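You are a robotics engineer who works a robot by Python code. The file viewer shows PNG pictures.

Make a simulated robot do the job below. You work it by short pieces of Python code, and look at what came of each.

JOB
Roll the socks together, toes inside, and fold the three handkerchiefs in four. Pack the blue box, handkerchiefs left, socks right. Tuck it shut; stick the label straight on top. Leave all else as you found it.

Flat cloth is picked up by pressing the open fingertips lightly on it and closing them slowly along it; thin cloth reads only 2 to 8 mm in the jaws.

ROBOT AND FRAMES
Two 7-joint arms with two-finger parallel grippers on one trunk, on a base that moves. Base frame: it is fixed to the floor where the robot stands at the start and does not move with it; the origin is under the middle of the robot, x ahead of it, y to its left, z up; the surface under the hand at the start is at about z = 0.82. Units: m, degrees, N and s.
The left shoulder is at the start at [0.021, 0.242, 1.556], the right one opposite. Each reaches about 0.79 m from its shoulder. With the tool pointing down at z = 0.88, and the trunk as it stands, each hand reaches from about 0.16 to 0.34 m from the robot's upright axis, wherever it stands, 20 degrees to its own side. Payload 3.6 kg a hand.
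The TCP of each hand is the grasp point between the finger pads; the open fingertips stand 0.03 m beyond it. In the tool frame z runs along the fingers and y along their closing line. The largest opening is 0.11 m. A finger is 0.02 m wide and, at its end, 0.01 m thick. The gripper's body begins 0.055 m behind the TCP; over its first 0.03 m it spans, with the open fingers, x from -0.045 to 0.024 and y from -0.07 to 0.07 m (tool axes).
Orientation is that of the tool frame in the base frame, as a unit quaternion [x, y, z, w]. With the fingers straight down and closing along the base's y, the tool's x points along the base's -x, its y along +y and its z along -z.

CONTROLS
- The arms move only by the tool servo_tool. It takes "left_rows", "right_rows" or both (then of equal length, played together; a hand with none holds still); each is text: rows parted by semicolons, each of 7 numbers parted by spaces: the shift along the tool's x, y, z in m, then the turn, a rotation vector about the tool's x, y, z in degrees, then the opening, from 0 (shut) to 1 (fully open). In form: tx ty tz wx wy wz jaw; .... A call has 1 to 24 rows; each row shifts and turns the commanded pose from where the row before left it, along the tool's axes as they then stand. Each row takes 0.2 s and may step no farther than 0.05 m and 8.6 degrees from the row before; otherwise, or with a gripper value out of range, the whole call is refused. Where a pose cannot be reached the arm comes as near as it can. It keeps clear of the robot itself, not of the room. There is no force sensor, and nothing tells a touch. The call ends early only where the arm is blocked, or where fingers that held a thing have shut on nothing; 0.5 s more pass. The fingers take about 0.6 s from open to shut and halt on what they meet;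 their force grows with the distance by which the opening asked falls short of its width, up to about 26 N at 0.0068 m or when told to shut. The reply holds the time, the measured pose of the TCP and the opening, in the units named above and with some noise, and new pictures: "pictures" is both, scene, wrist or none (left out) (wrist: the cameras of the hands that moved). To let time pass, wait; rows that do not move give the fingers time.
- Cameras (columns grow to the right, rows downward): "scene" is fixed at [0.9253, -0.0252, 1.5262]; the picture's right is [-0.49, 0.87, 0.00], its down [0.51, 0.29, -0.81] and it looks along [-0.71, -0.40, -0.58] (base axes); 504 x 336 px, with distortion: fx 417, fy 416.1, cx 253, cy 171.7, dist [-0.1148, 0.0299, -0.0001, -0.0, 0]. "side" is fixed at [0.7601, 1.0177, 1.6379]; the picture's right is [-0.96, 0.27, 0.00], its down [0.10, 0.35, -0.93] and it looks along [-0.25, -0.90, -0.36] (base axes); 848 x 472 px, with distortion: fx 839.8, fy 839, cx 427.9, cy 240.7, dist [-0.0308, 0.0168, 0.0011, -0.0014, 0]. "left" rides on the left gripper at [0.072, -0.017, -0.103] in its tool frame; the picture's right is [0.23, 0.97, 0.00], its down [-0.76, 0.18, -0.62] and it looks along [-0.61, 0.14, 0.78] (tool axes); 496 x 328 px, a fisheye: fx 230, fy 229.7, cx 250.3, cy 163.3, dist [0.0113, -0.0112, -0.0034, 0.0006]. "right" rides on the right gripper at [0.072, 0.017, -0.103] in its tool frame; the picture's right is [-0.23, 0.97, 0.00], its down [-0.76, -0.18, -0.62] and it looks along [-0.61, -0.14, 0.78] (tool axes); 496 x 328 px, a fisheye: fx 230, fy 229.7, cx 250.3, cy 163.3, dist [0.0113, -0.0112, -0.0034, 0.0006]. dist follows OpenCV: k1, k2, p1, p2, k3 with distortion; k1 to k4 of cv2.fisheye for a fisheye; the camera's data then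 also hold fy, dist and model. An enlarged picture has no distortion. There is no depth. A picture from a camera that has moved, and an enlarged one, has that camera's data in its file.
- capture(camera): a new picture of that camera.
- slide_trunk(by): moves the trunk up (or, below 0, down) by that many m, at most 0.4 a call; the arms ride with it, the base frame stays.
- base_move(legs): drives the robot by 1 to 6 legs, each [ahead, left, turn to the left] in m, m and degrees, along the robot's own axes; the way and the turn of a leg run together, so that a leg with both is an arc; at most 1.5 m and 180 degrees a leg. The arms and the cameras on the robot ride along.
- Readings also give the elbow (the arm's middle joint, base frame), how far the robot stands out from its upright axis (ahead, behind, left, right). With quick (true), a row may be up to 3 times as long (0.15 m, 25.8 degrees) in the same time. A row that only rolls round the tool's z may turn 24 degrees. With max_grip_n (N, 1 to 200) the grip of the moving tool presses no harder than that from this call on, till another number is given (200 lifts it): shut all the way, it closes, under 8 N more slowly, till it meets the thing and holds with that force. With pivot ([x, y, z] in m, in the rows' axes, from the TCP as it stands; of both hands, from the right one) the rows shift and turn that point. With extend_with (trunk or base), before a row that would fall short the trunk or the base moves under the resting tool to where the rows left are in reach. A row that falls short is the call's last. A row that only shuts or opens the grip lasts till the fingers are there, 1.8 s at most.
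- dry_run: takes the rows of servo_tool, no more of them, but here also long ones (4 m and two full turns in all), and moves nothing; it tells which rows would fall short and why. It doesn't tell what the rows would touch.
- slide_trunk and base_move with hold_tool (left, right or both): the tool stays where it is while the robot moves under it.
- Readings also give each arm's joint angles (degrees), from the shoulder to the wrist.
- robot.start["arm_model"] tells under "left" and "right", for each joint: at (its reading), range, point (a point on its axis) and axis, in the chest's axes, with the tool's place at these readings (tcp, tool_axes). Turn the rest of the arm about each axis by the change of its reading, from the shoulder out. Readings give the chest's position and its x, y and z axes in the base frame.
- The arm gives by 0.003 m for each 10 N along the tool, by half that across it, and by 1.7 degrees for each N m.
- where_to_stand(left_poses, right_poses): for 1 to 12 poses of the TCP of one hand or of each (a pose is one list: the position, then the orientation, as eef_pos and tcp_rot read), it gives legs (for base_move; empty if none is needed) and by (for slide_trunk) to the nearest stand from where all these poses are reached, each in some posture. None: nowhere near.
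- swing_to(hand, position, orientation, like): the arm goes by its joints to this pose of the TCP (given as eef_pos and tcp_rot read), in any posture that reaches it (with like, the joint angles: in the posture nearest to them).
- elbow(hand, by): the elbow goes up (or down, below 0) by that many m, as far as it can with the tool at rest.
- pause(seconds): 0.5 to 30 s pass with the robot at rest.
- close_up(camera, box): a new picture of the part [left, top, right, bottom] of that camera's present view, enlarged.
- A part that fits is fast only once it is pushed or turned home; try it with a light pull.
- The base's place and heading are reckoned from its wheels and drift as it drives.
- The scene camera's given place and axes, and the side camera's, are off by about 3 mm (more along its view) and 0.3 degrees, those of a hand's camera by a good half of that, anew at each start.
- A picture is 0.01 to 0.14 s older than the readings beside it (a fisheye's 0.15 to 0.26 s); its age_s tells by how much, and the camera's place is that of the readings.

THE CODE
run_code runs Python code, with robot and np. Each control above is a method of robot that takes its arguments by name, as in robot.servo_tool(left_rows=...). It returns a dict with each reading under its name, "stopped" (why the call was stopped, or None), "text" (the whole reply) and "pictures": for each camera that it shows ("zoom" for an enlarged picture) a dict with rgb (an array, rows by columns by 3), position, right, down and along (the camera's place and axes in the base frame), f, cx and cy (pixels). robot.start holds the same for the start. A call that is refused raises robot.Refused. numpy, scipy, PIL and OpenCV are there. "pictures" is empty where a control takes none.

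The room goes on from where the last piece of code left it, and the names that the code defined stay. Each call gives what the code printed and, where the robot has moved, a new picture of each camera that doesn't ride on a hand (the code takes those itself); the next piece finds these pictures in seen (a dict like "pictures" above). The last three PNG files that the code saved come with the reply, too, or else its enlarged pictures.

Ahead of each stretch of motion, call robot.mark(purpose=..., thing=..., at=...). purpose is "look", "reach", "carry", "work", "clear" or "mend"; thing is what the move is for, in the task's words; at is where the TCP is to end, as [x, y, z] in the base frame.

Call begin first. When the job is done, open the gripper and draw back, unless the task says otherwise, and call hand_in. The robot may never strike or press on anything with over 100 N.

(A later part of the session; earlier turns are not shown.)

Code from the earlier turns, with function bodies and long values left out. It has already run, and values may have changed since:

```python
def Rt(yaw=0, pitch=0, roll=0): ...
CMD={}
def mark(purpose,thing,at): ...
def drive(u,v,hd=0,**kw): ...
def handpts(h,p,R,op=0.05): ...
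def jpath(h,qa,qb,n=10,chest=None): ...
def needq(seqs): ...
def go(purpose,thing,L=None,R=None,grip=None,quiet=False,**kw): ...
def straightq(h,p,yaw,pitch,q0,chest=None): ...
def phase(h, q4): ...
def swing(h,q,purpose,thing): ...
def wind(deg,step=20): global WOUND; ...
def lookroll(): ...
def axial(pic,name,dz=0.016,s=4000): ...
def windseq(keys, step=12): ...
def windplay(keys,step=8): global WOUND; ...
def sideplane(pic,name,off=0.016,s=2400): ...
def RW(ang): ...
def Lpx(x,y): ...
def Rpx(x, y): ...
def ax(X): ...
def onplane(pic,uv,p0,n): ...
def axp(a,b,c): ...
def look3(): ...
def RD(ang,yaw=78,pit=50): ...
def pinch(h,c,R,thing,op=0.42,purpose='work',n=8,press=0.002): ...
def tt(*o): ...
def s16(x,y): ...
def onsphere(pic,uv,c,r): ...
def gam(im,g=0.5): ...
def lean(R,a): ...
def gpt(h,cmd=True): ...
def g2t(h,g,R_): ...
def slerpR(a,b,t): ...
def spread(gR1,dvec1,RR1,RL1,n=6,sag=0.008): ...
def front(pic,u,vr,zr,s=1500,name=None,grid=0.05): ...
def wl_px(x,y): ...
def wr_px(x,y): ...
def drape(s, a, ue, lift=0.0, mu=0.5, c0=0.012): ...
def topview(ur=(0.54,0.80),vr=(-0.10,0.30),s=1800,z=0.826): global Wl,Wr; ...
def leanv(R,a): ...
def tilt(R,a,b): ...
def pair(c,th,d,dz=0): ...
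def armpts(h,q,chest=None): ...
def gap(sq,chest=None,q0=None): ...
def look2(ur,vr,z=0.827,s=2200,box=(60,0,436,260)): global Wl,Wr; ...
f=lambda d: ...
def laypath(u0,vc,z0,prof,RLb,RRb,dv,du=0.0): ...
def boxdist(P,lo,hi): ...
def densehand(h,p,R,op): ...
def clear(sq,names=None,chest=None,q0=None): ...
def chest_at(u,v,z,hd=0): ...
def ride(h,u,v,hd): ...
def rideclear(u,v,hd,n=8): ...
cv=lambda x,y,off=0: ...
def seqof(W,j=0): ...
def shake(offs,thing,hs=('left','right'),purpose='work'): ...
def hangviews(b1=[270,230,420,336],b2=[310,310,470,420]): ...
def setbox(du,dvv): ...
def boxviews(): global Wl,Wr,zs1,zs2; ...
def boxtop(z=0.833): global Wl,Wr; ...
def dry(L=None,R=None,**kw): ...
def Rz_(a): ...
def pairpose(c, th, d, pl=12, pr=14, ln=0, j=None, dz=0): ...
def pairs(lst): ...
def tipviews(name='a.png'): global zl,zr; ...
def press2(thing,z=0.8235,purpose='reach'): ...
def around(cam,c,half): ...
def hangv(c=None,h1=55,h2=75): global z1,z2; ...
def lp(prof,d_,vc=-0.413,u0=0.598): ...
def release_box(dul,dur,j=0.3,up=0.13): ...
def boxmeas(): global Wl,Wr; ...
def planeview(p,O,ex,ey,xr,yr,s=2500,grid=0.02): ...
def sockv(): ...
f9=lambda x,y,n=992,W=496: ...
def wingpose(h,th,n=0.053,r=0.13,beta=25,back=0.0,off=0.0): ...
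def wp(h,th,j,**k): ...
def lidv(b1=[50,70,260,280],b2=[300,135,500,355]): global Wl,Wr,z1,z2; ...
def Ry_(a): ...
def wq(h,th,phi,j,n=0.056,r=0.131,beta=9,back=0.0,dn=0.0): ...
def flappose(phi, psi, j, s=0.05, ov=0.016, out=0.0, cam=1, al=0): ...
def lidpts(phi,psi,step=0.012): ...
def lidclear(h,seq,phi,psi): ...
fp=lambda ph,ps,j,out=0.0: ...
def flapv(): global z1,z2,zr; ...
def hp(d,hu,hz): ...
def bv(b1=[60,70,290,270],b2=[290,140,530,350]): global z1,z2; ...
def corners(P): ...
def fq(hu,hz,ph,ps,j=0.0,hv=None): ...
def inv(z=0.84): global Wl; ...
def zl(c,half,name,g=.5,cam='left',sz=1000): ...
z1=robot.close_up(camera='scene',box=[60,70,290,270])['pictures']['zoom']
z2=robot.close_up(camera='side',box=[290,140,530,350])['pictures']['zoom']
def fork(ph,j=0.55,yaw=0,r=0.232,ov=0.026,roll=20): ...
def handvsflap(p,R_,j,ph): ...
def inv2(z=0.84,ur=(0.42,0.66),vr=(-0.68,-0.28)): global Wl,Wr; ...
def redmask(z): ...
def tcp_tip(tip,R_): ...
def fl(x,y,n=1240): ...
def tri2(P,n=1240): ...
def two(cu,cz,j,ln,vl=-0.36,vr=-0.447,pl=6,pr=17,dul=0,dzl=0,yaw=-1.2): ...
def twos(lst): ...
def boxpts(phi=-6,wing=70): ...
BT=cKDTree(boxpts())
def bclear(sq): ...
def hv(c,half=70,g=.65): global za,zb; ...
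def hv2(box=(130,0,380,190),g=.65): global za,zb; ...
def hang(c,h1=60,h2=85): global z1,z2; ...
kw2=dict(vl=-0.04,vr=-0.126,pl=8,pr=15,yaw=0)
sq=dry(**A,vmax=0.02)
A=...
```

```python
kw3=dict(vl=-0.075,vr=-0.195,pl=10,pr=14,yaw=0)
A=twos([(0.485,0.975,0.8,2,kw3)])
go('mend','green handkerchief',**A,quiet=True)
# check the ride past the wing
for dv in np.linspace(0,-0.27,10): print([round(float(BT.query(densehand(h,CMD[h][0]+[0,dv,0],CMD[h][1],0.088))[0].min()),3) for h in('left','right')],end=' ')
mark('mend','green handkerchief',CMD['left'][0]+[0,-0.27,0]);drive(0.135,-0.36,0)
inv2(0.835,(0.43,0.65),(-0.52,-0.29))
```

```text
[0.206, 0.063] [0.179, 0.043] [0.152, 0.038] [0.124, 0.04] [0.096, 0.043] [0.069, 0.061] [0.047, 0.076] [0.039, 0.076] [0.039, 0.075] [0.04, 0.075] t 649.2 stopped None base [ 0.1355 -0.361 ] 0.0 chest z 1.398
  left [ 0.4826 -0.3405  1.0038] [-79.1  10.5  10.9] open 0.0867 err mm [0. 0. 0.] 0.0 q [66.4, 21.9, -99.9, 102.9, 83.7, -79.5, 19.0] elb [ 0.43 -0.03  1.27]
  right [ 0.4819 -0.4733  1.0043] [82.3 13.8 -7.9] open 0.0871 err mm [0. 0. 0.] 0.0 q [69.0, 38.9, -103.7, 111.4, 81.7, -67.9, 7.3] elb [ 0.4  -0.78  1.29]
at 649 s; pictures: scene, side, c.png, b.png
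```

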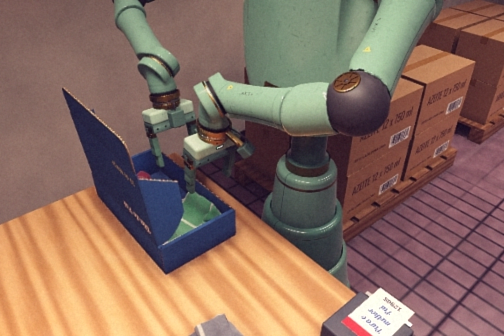

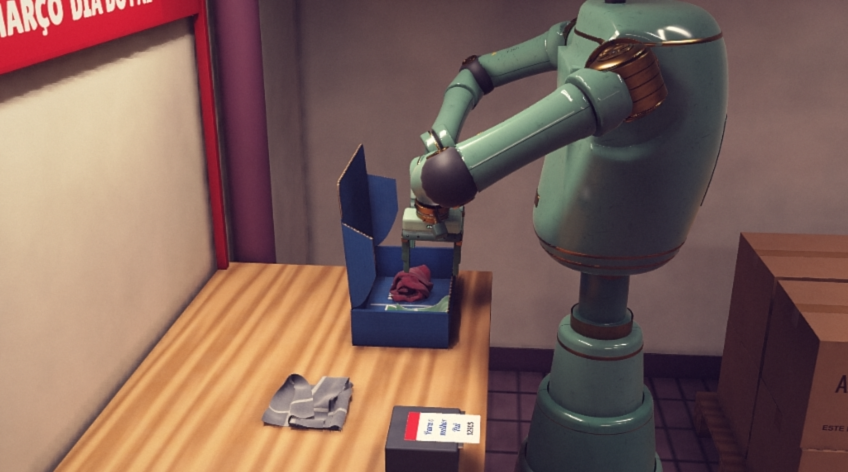

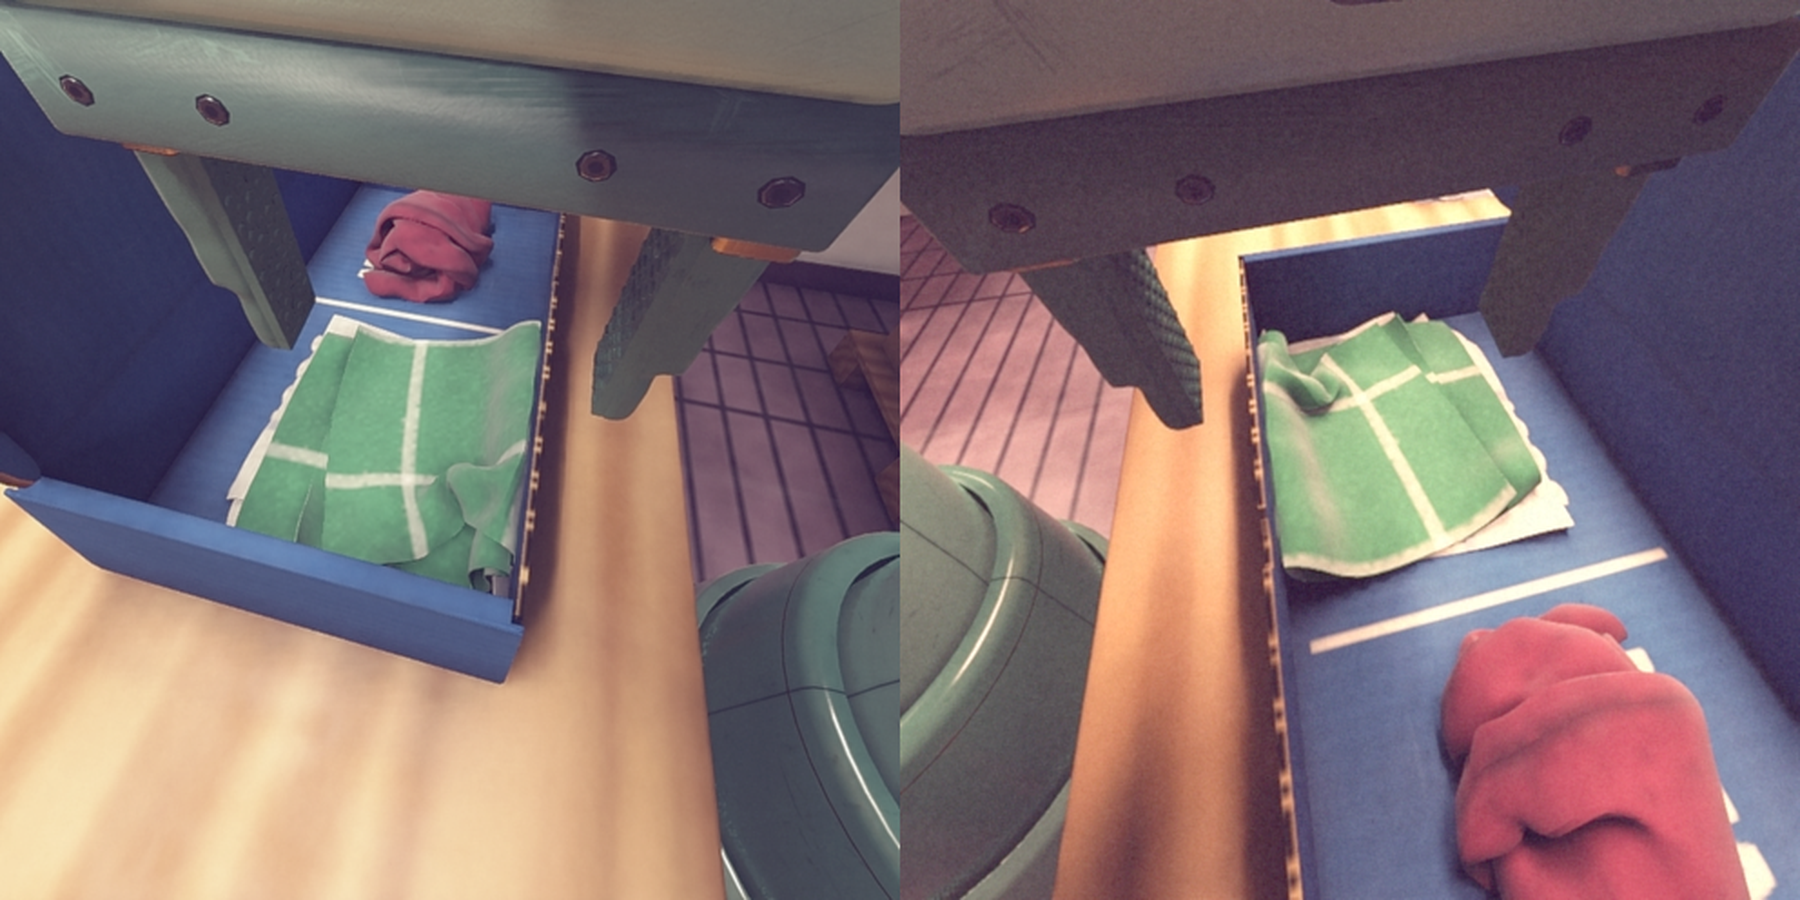

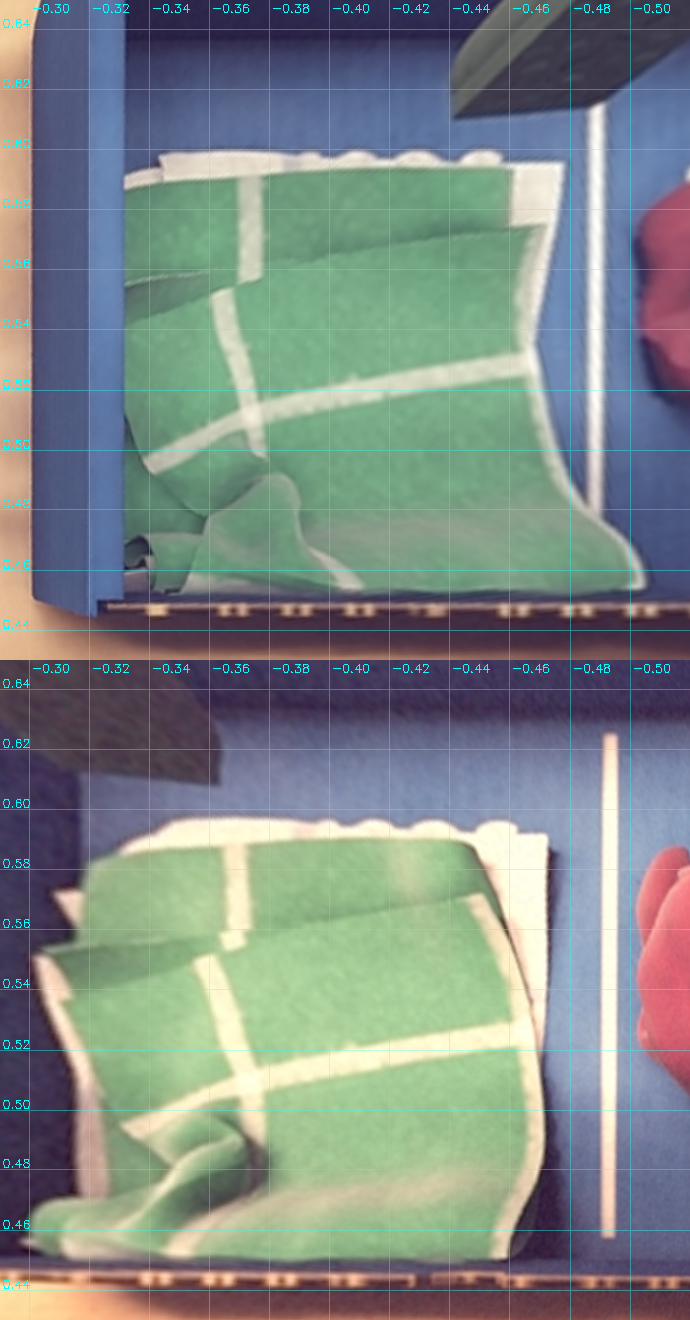

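```python
za=zl([0.55,-0.40,0.84],52,'a.png',.7,'right',1240);zb=zl([0.55,-0.40,0.84],52,'b.png',.7,'left',1240)
```

```text
at 649 s; pictures: a.png, b.png
```

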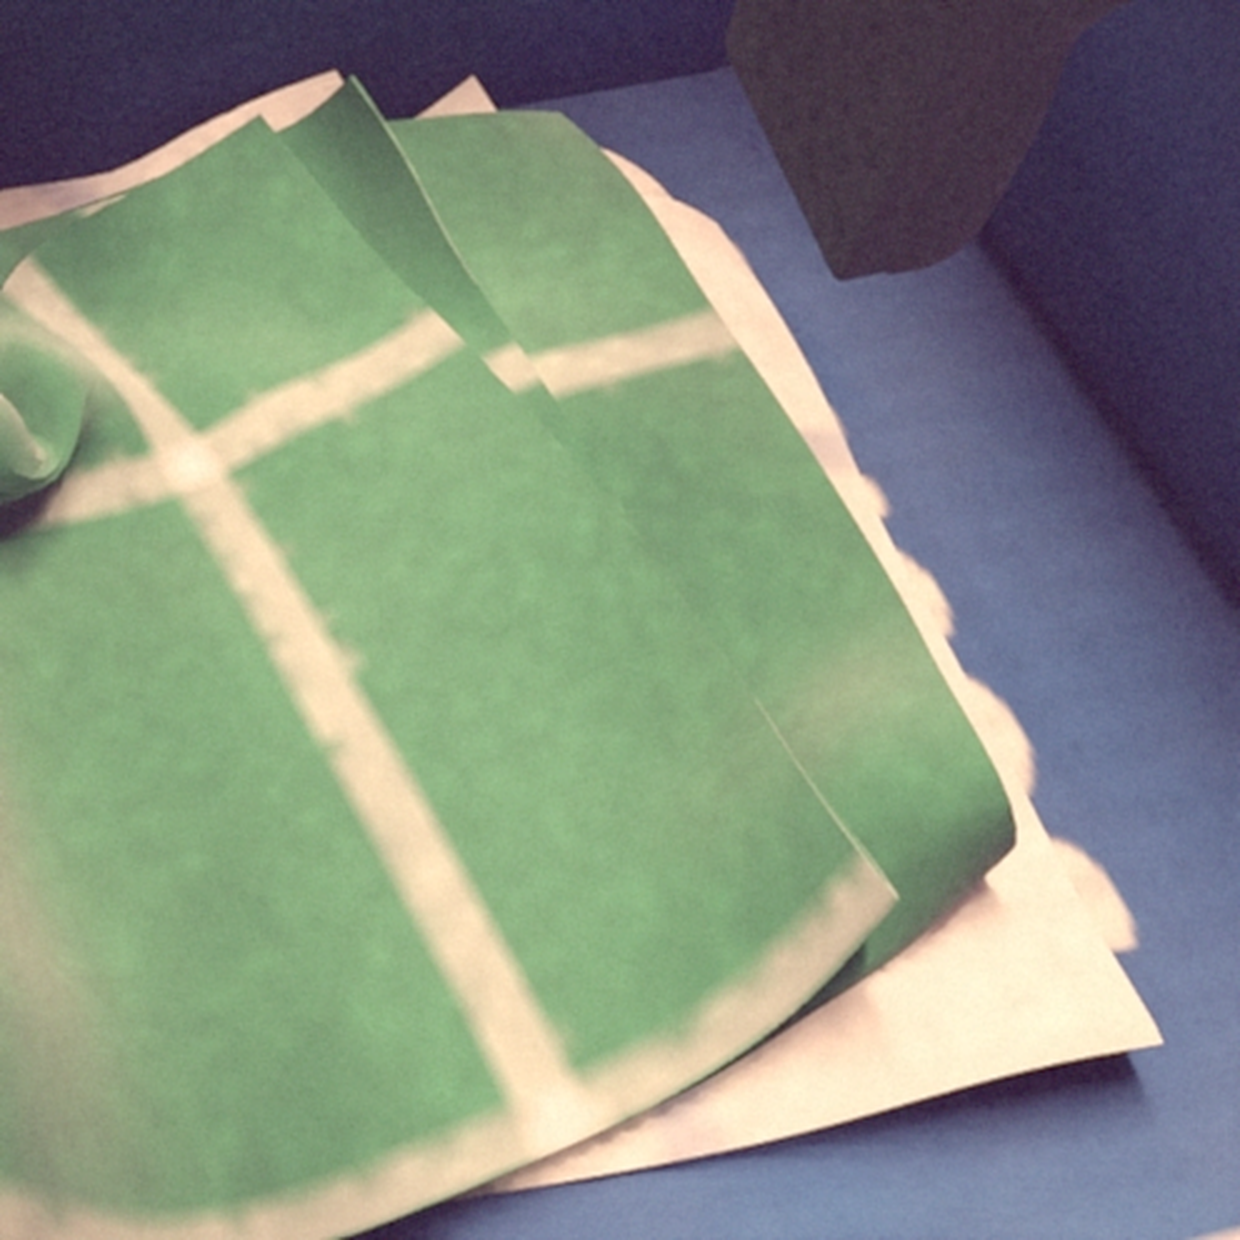

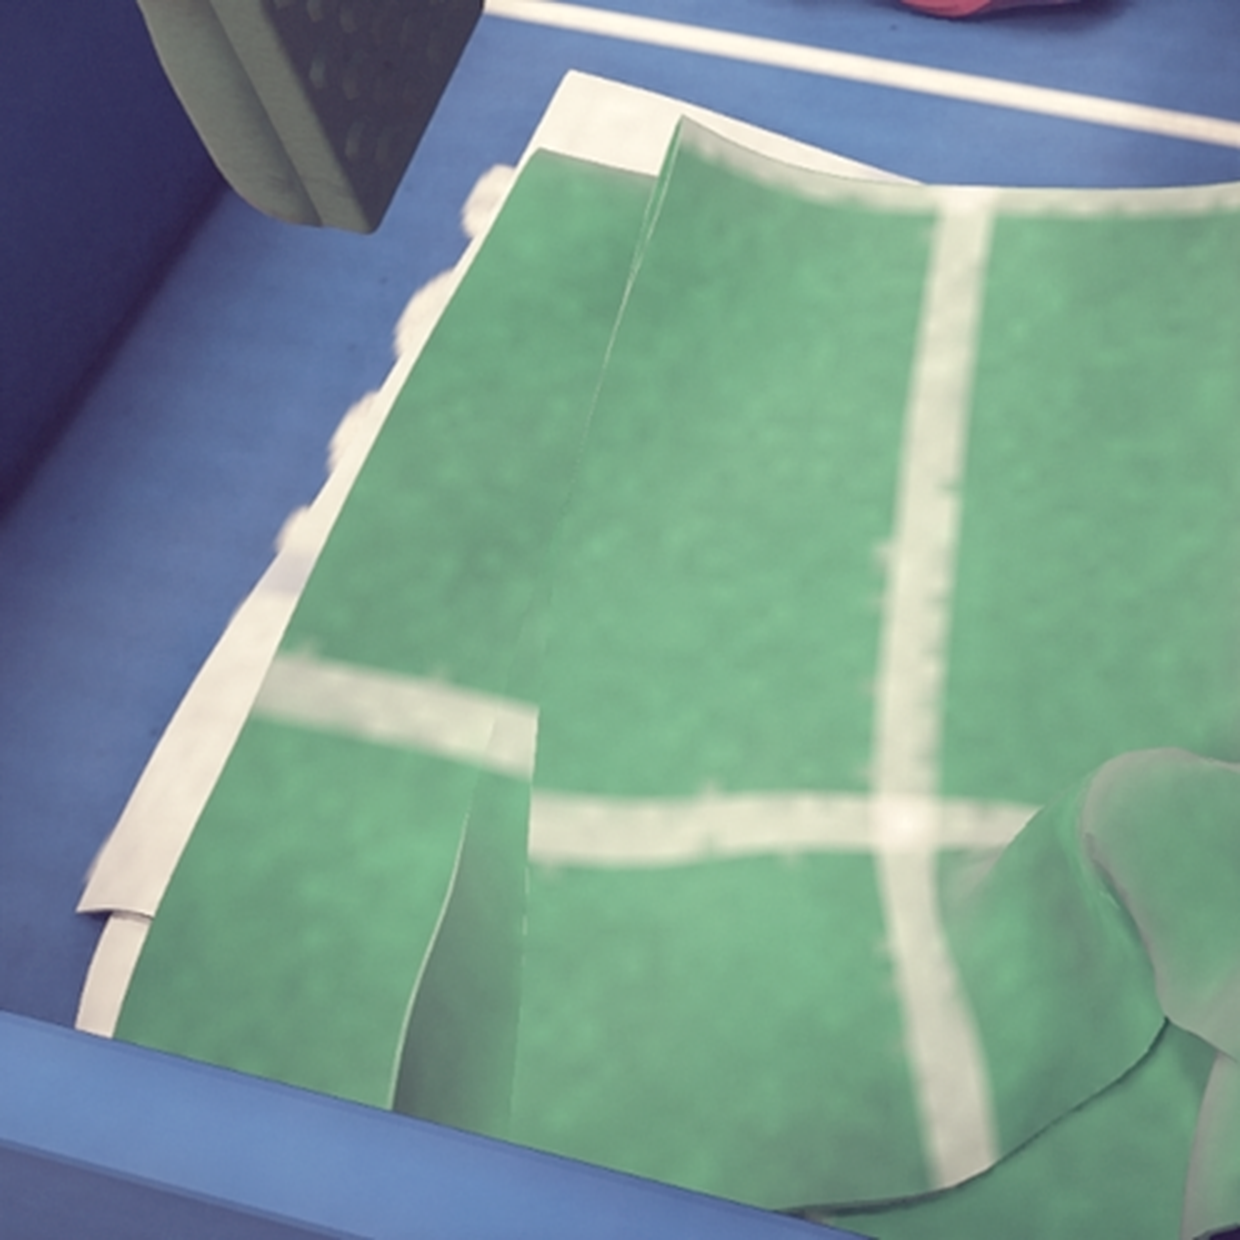

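```python
X=tri2({'g4 right':((897,897),(681,116)),'g4 stripe':((445,327),(531,828)),'g3 stripe':((528,364),(491,737)),'g2 stripe':((722,329),(263,684)),'cross':((186,467),(907,824)),'g right stripe':((565,1135),(966,190)),'g2 right':((1014,842),(540,149)),'w right':((1162,1043),(571,70)),'g left stripe':((22,270),(970,1175))})
```

```text
g4 right [ 0.5665 -0.4579  0.8516] [0.002, 0.002]
g4 stripe [ 0.5499 -0.3614  0.8398] [0.0015, 0.0015]
g3 stripe [ 0.5587 -0.3705  0.8399] [0.0015, 0.0015]
g2 stripe [ 0.5874 -0.3706  0.8396] [0.0017, 0.0017]
cross [ 0.5096 -0.3735  0.8359] [0.0015, 0.0015]
g right stripe [ 0.5276 -0.4668  0.8367] [0.0021, 0.0021]
g2 right [ 0.5855 -0.4521  0.8456] [0.0027, 0.0027]
w right [ 0.5913 -0.4734  0.8394] [0.002, 0.002]
g left stripe [ 0.4933 -0.3376  0.8405] [0.0004, 0.0004]
at 649 s; pictures: none, as the robot has not moved
```

```python
def tips(h,v,un,zn,uf,zf,p=None,ln=None,yaw=-1.2):
    p=(4 if h=='left' else 14) if p is None else p
    op=np.hypot(uf-un,zf-zn);ln=np.degrees(np.arctan2(zf-zn,uf-un)) if ln is None else ln
    R_=Rz_(yaw)@lean(Rt(-90 if h=='left' else 90,p),ln)
    return tcp_tip(((un+uf)/2,v,(zn+zf)/2+0.01*abs(np.sin(np.radians(p)))),R_),R_,min(1,op/0.11)
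vl,vr=-0.345,-0.446
La=[tips('left',vl,0.508,0.885,0.562,0.893,0),tips('left',vl,0.515,0.831,0.566,0.838,0)]
Ra=[tips('right',vr,0.53,0.885,0.574,0.895),tips('right',vr,0.534,0.831,0.575,0.841)]
Lb=[tips('left',vl,0.515,0.832,0.541,0.837,0,9),tips('left',vl,0.517,0.836,0.528,0.838,0,9),tips('left',vl,0.519,0.838,0.519,0.838,0,9)]
Rb=[tips('right',vr,0.534,0.833,0.556,0.839,None,13),tips('right',vr,0.536,0.837,0.546,0.84,None,13),tips('right',vr,0.538,0.839,0.538,0.839,None,13)]
sq=dry(L=La+Lb,R=Ra+Rb,vmax=0.025);gap(sq);bclear(sq)
go('mend','green handkerchief',L=La,R=Ra,vmax=0.025);hv2((150,10,360,170))
```

```text
every row is in reach
gaps arm-arm, arm-hand, hand-hand [0.039 0.04  0.033] [7 5 7]
left [0.042 0.035 0.027 0.025 0.023 0.019 0.019 0.014 0.012 0.014]
right [0.076 0.065 0.051 0.051 0.049 0.044 0.034 0.02  0.01  0.006]
t 652.4 stopped None base [ 0.1354 -0.3607] 0.0 chest z 1.3978
  left [ 0.5359 -0.3459  0.8657] [ 1.2  7.9 92.2] open 0.0517 err mm [-0.5 -1.   1.5] 0.4 q [54.6, 5.3, -103.9, 64.4, 71.1, -69.7, 3.9] elb [ 0.41 -0.12  1.2 ]
  right [ 0.5479 -0.4541  0.8669] [ 44.8  19.7 -45.7] open 0.0399 err mm [ 0.5 -1.   0.2] 0.2 q [53.2, 24.6, -102.2, 78.6, 57.7, -47.6, -3.1] elb [ 0.39 -0.71  1.21]
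at 652 s; pictures: scene, side, a.png
```

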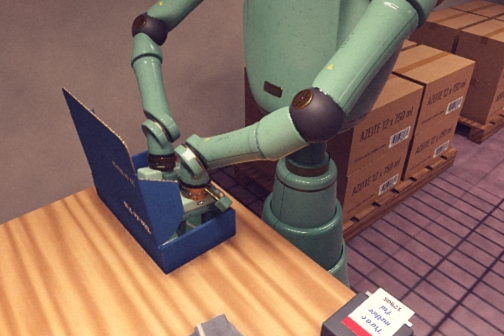

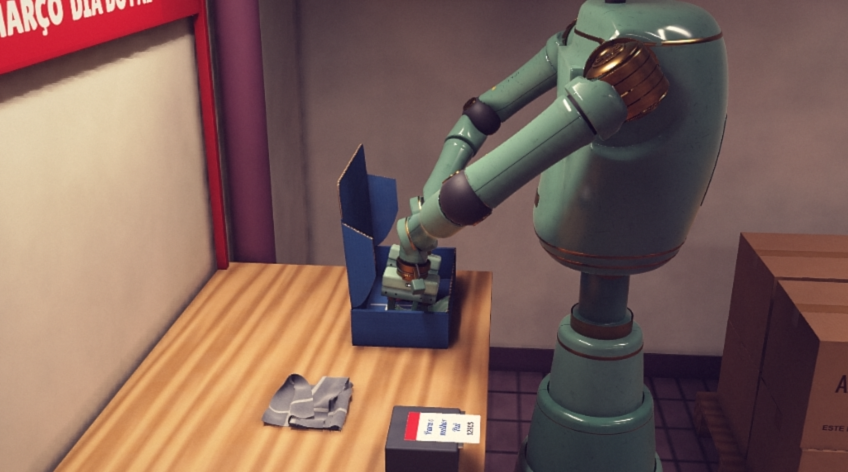

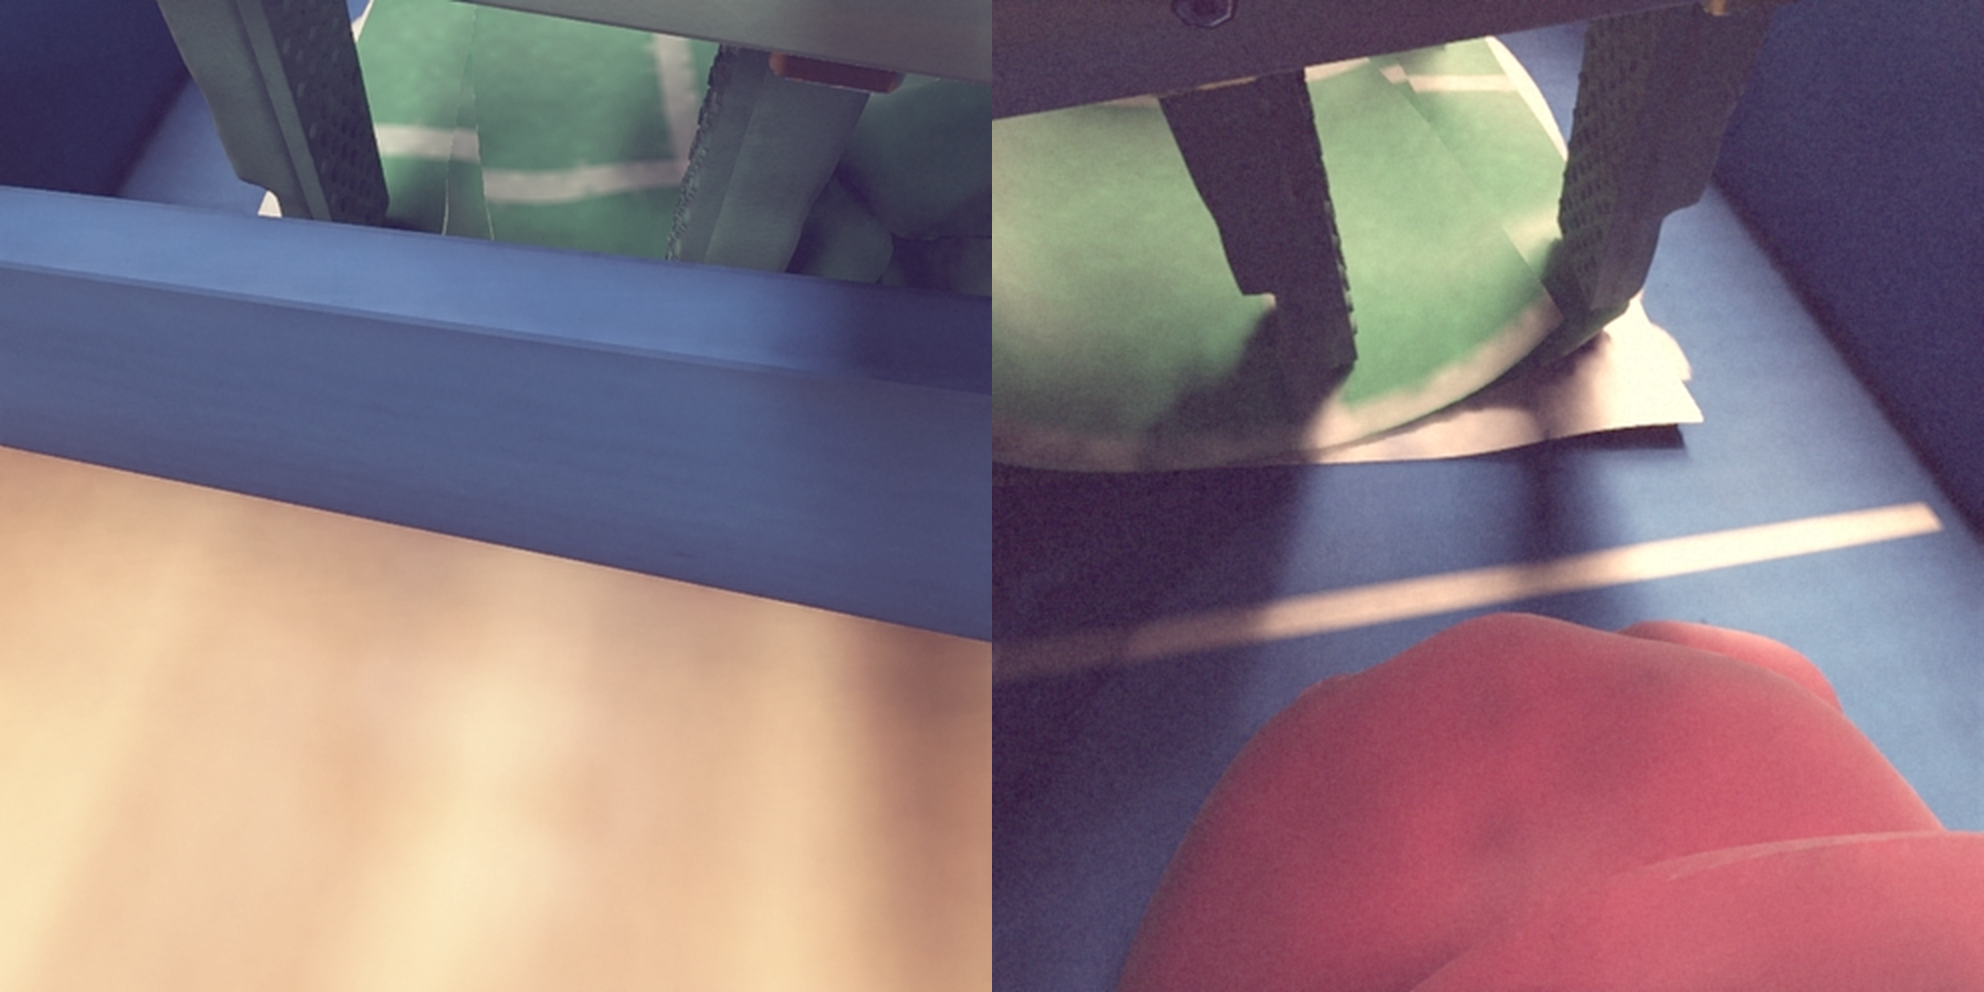

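```python
Lb=[tips('left',vl,0.515,0.833,0.541,0.837,0,8),tips('left',vl,0.517,0.837,0.528,0.839,0,7),tips('left',vl,0.519,0.839,0.519,0.839,0,6)]
Rb=[tips('right',vr,0.534,0.832,0.556,0.838,None,11),tips('right',vr,0.536,0.836,0.546,0.839,None,8),tips('right',vr,0.538,0.838,0.538,0.838,None,7)]
go('mend','green handkerchief',L=Lb,R=Rb,n=9,ease=False);hv2((150,10,360,170))
```

```text
t 654.7 stopped None base [ 0.1354 -0.3607] 0.0 chest z 1.3978
  left [ 0.5157 -0.3452  0.869 ] [ 0.3  6.1 91.3] open 0.0022 err mm [-0.2 -0.3  0.2] 0.3 q [54.4, 7.1, -104.1, 69.6, 71.6, -72.1, 7.2] elb [ 0.41 -0.11  1.2 ]
  right [ 0.5356 -0.4542  0.8692] [ 61.9  15.8 -27.7] open 0.0018 err mm [ 1.3 -1.  -0.1] 0.3 q [54.8, 24.4, -103.0, 78.2, 69.7, -49.7, -8.5] elb [ 0.39 -0.71  1.22]
at 655 s; pictures: scene, side, a.png
```

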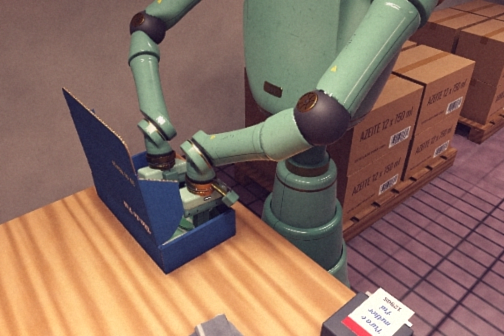

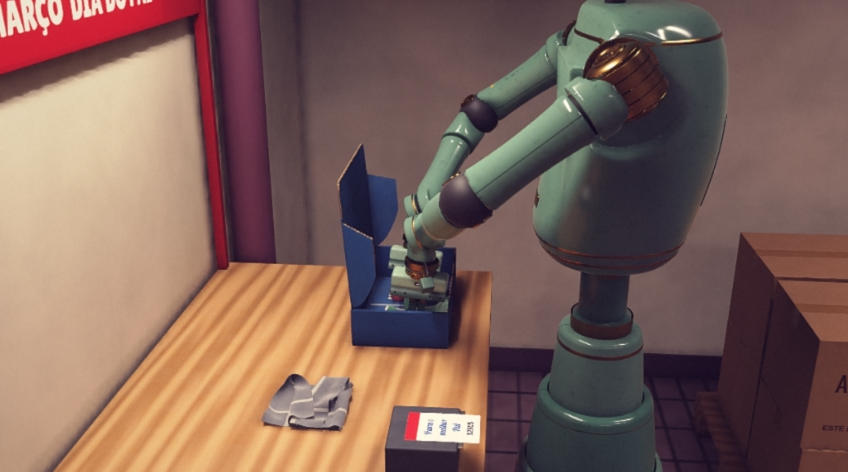

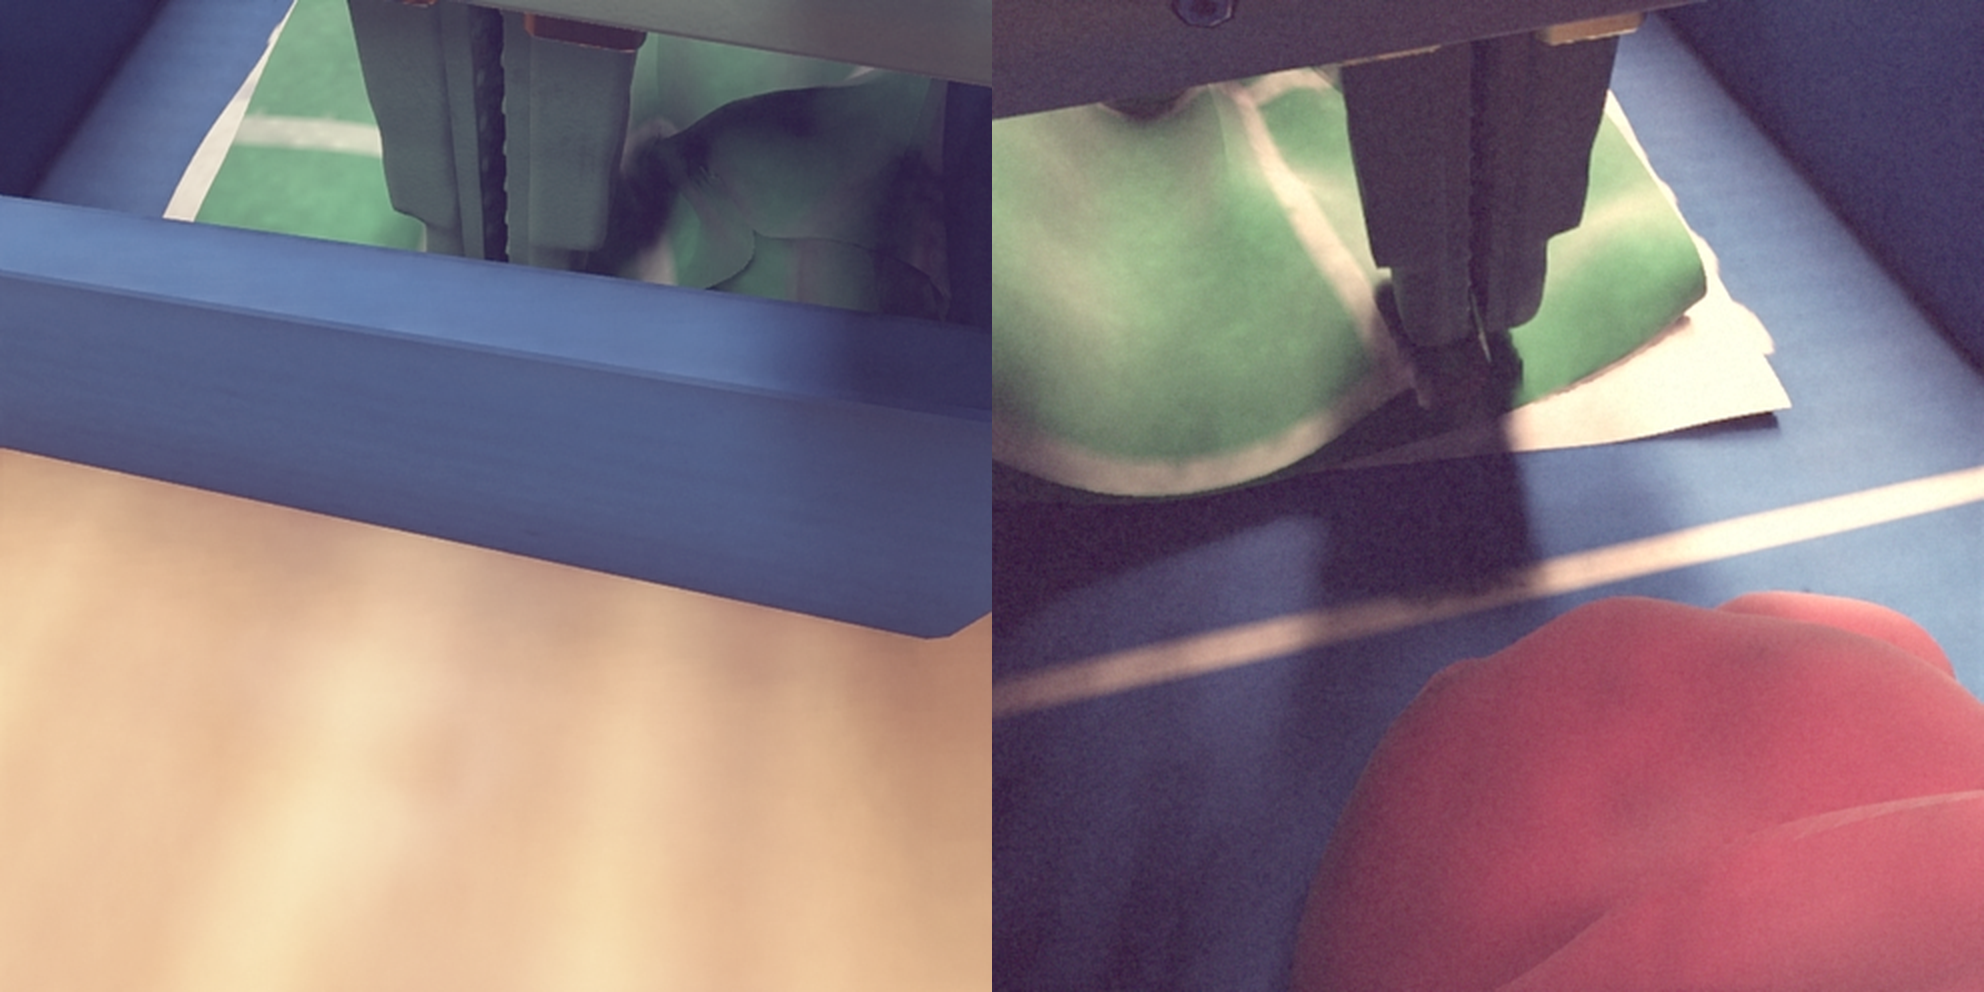

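```python
kw4=dict(vl=-0.348,vr=-0.449,pl=6,pr=14)
A=twos([(0.525,0.89,0.0,7,dict(kw4,dul=-0.012,pl=2)),(0.512,0.97,0.0,12,kw4),(0.515,1.05,0.0,24,kw4),(0.53,1.12,0.0,36,kw4),(0.54,1.19,0.0,46,kw4)])
sq=dry(**A);gap(sq);bclear(sq)
go('mend','green handkerchief',**A,vmax=0.03)
hang([0.54,-0.40,1.03],70,85);hv2((130,0,380,190))
```

```text
every row is in reach
gaps arm-arm, arm-hand, hand-hand [0.041 0.041 0.037] [0 0 2]
left [0.019 0.021 0.025 0.034 0.037 0.067 0.08  0.083 0.103 0.124 0.126]
right [0.015 0.028 0.059 0.066 0.088 0.104 0.116 0.126 0.122 0.121 0.123]
t 657.8 stopped None base [ 0.1354 -0.3607] 0.0 chest z 1.397
  left [ 0.518  -0.3461  1.2105] [-9.4 46.3 84.5] open 0.0022 err mm [-0.6 -1.7 -0.2] 0.3 q [87.9, 18.8, -98.9, 130.6, 75.5, -117.9, 58.2] elb [ 0.46 -0.05  1.37]
  right [ 0.5197 -0.4573  1.2097] [ 17.8  47.8 -77. ] open 0.0017 err mm [ 0.7 -1.5 -0.5] 0.2 q [81.5, 41.2, -94.9, 141.5, 59.9, -101.1, 40.4] elb [ 0.41 -0.79  1.35]
at 658 s; pictures: scene, side, c.png, a.png
```

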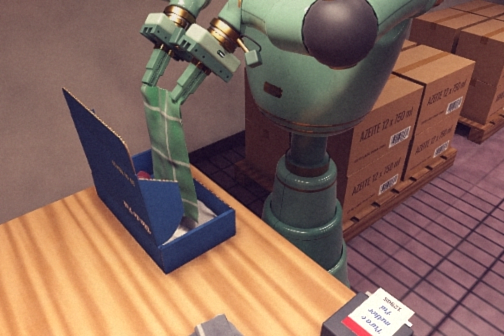

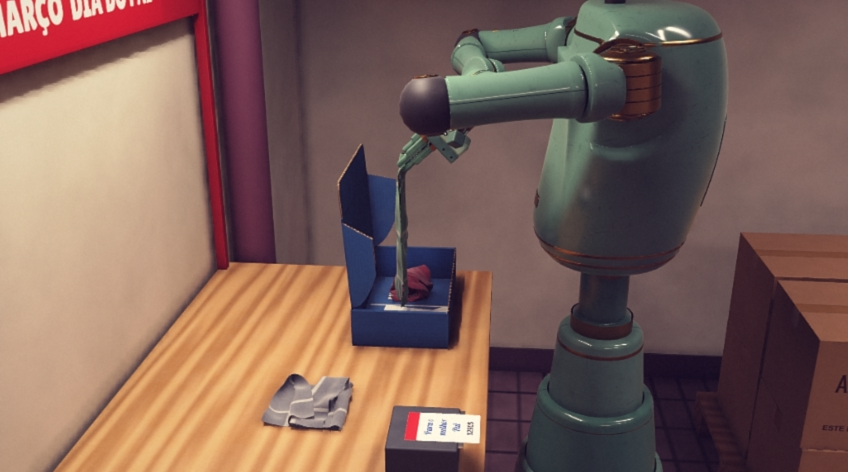

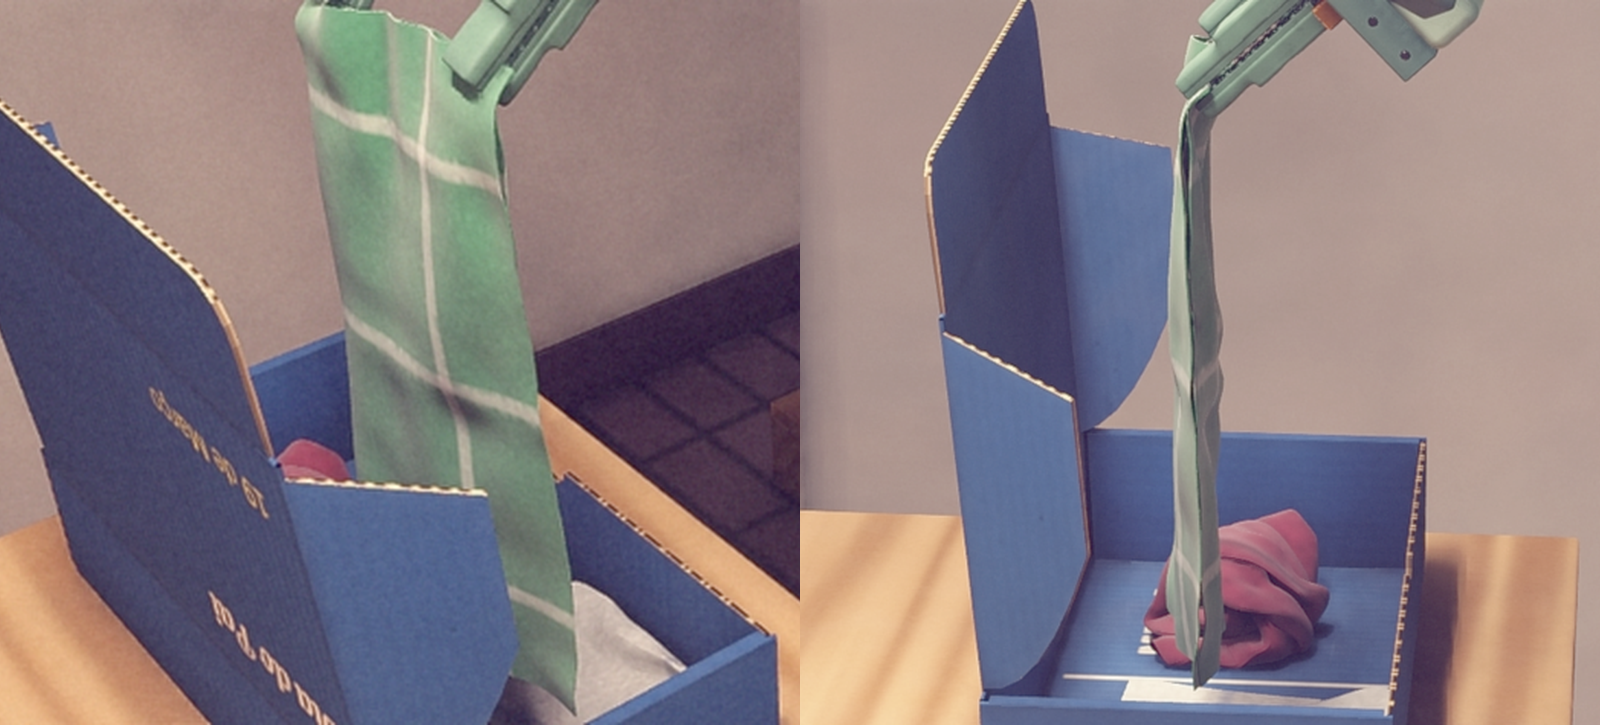

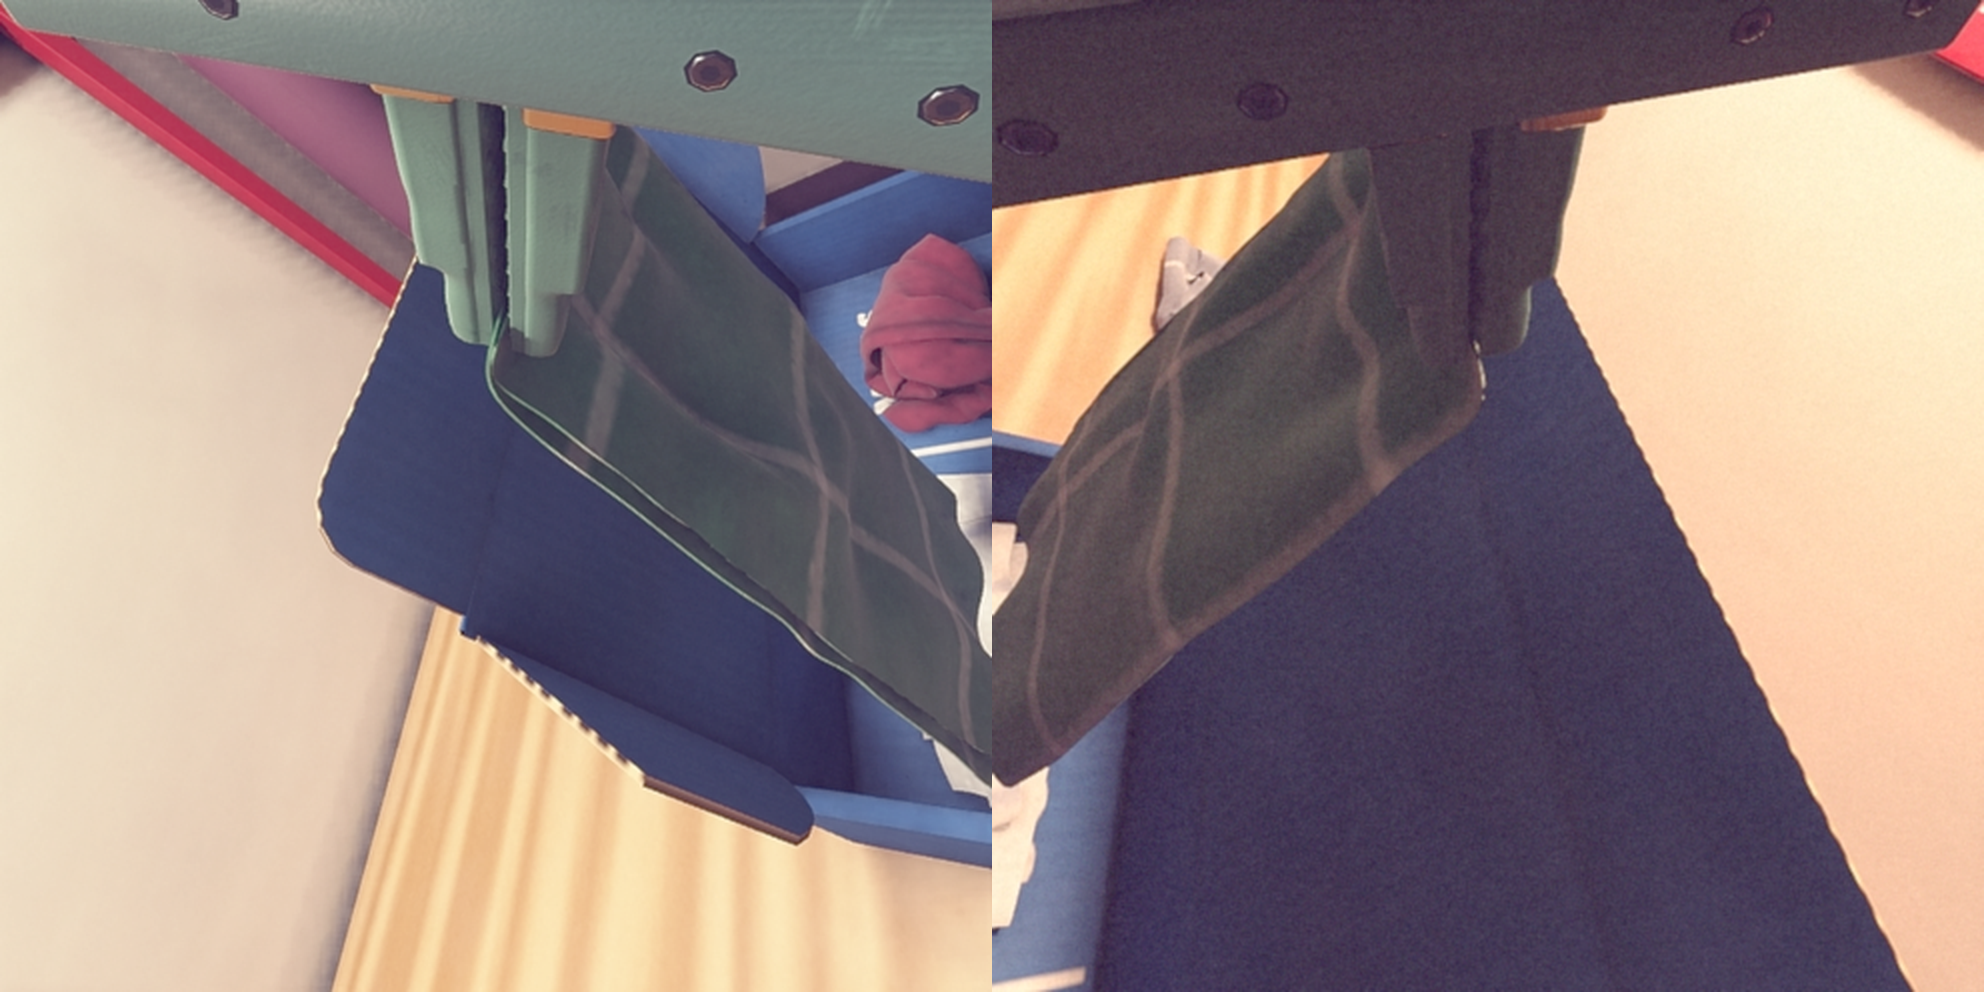

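```python
zb=zl([0.52,-0.40,0.84],45,'a.png',.9,'left',1000);za=zl([0.52,-0.40,0.84],45,'b.png',.9,'right',1000)
def sxy(x,y): return np.array([(x+150)*504/1100,y*332/725])
def dxy(x,y): return np.array([(x-800+250)*848/1295,y*475/725])
print(tt((z1,sxy(575,712)),(z2,dxy(1198,688))), tt((z1,sxy(538,415)),(z2,dxy(1185,385))))
```

```text
(array([ 0.5342, -0.306 ,  0.8986]), [0.0034, 0.0034]) (array([ 0.5368, -0.3065,  1.0552]), [0.0009, 0.0009])
at 658 s; pictures: a.png, b.png
```

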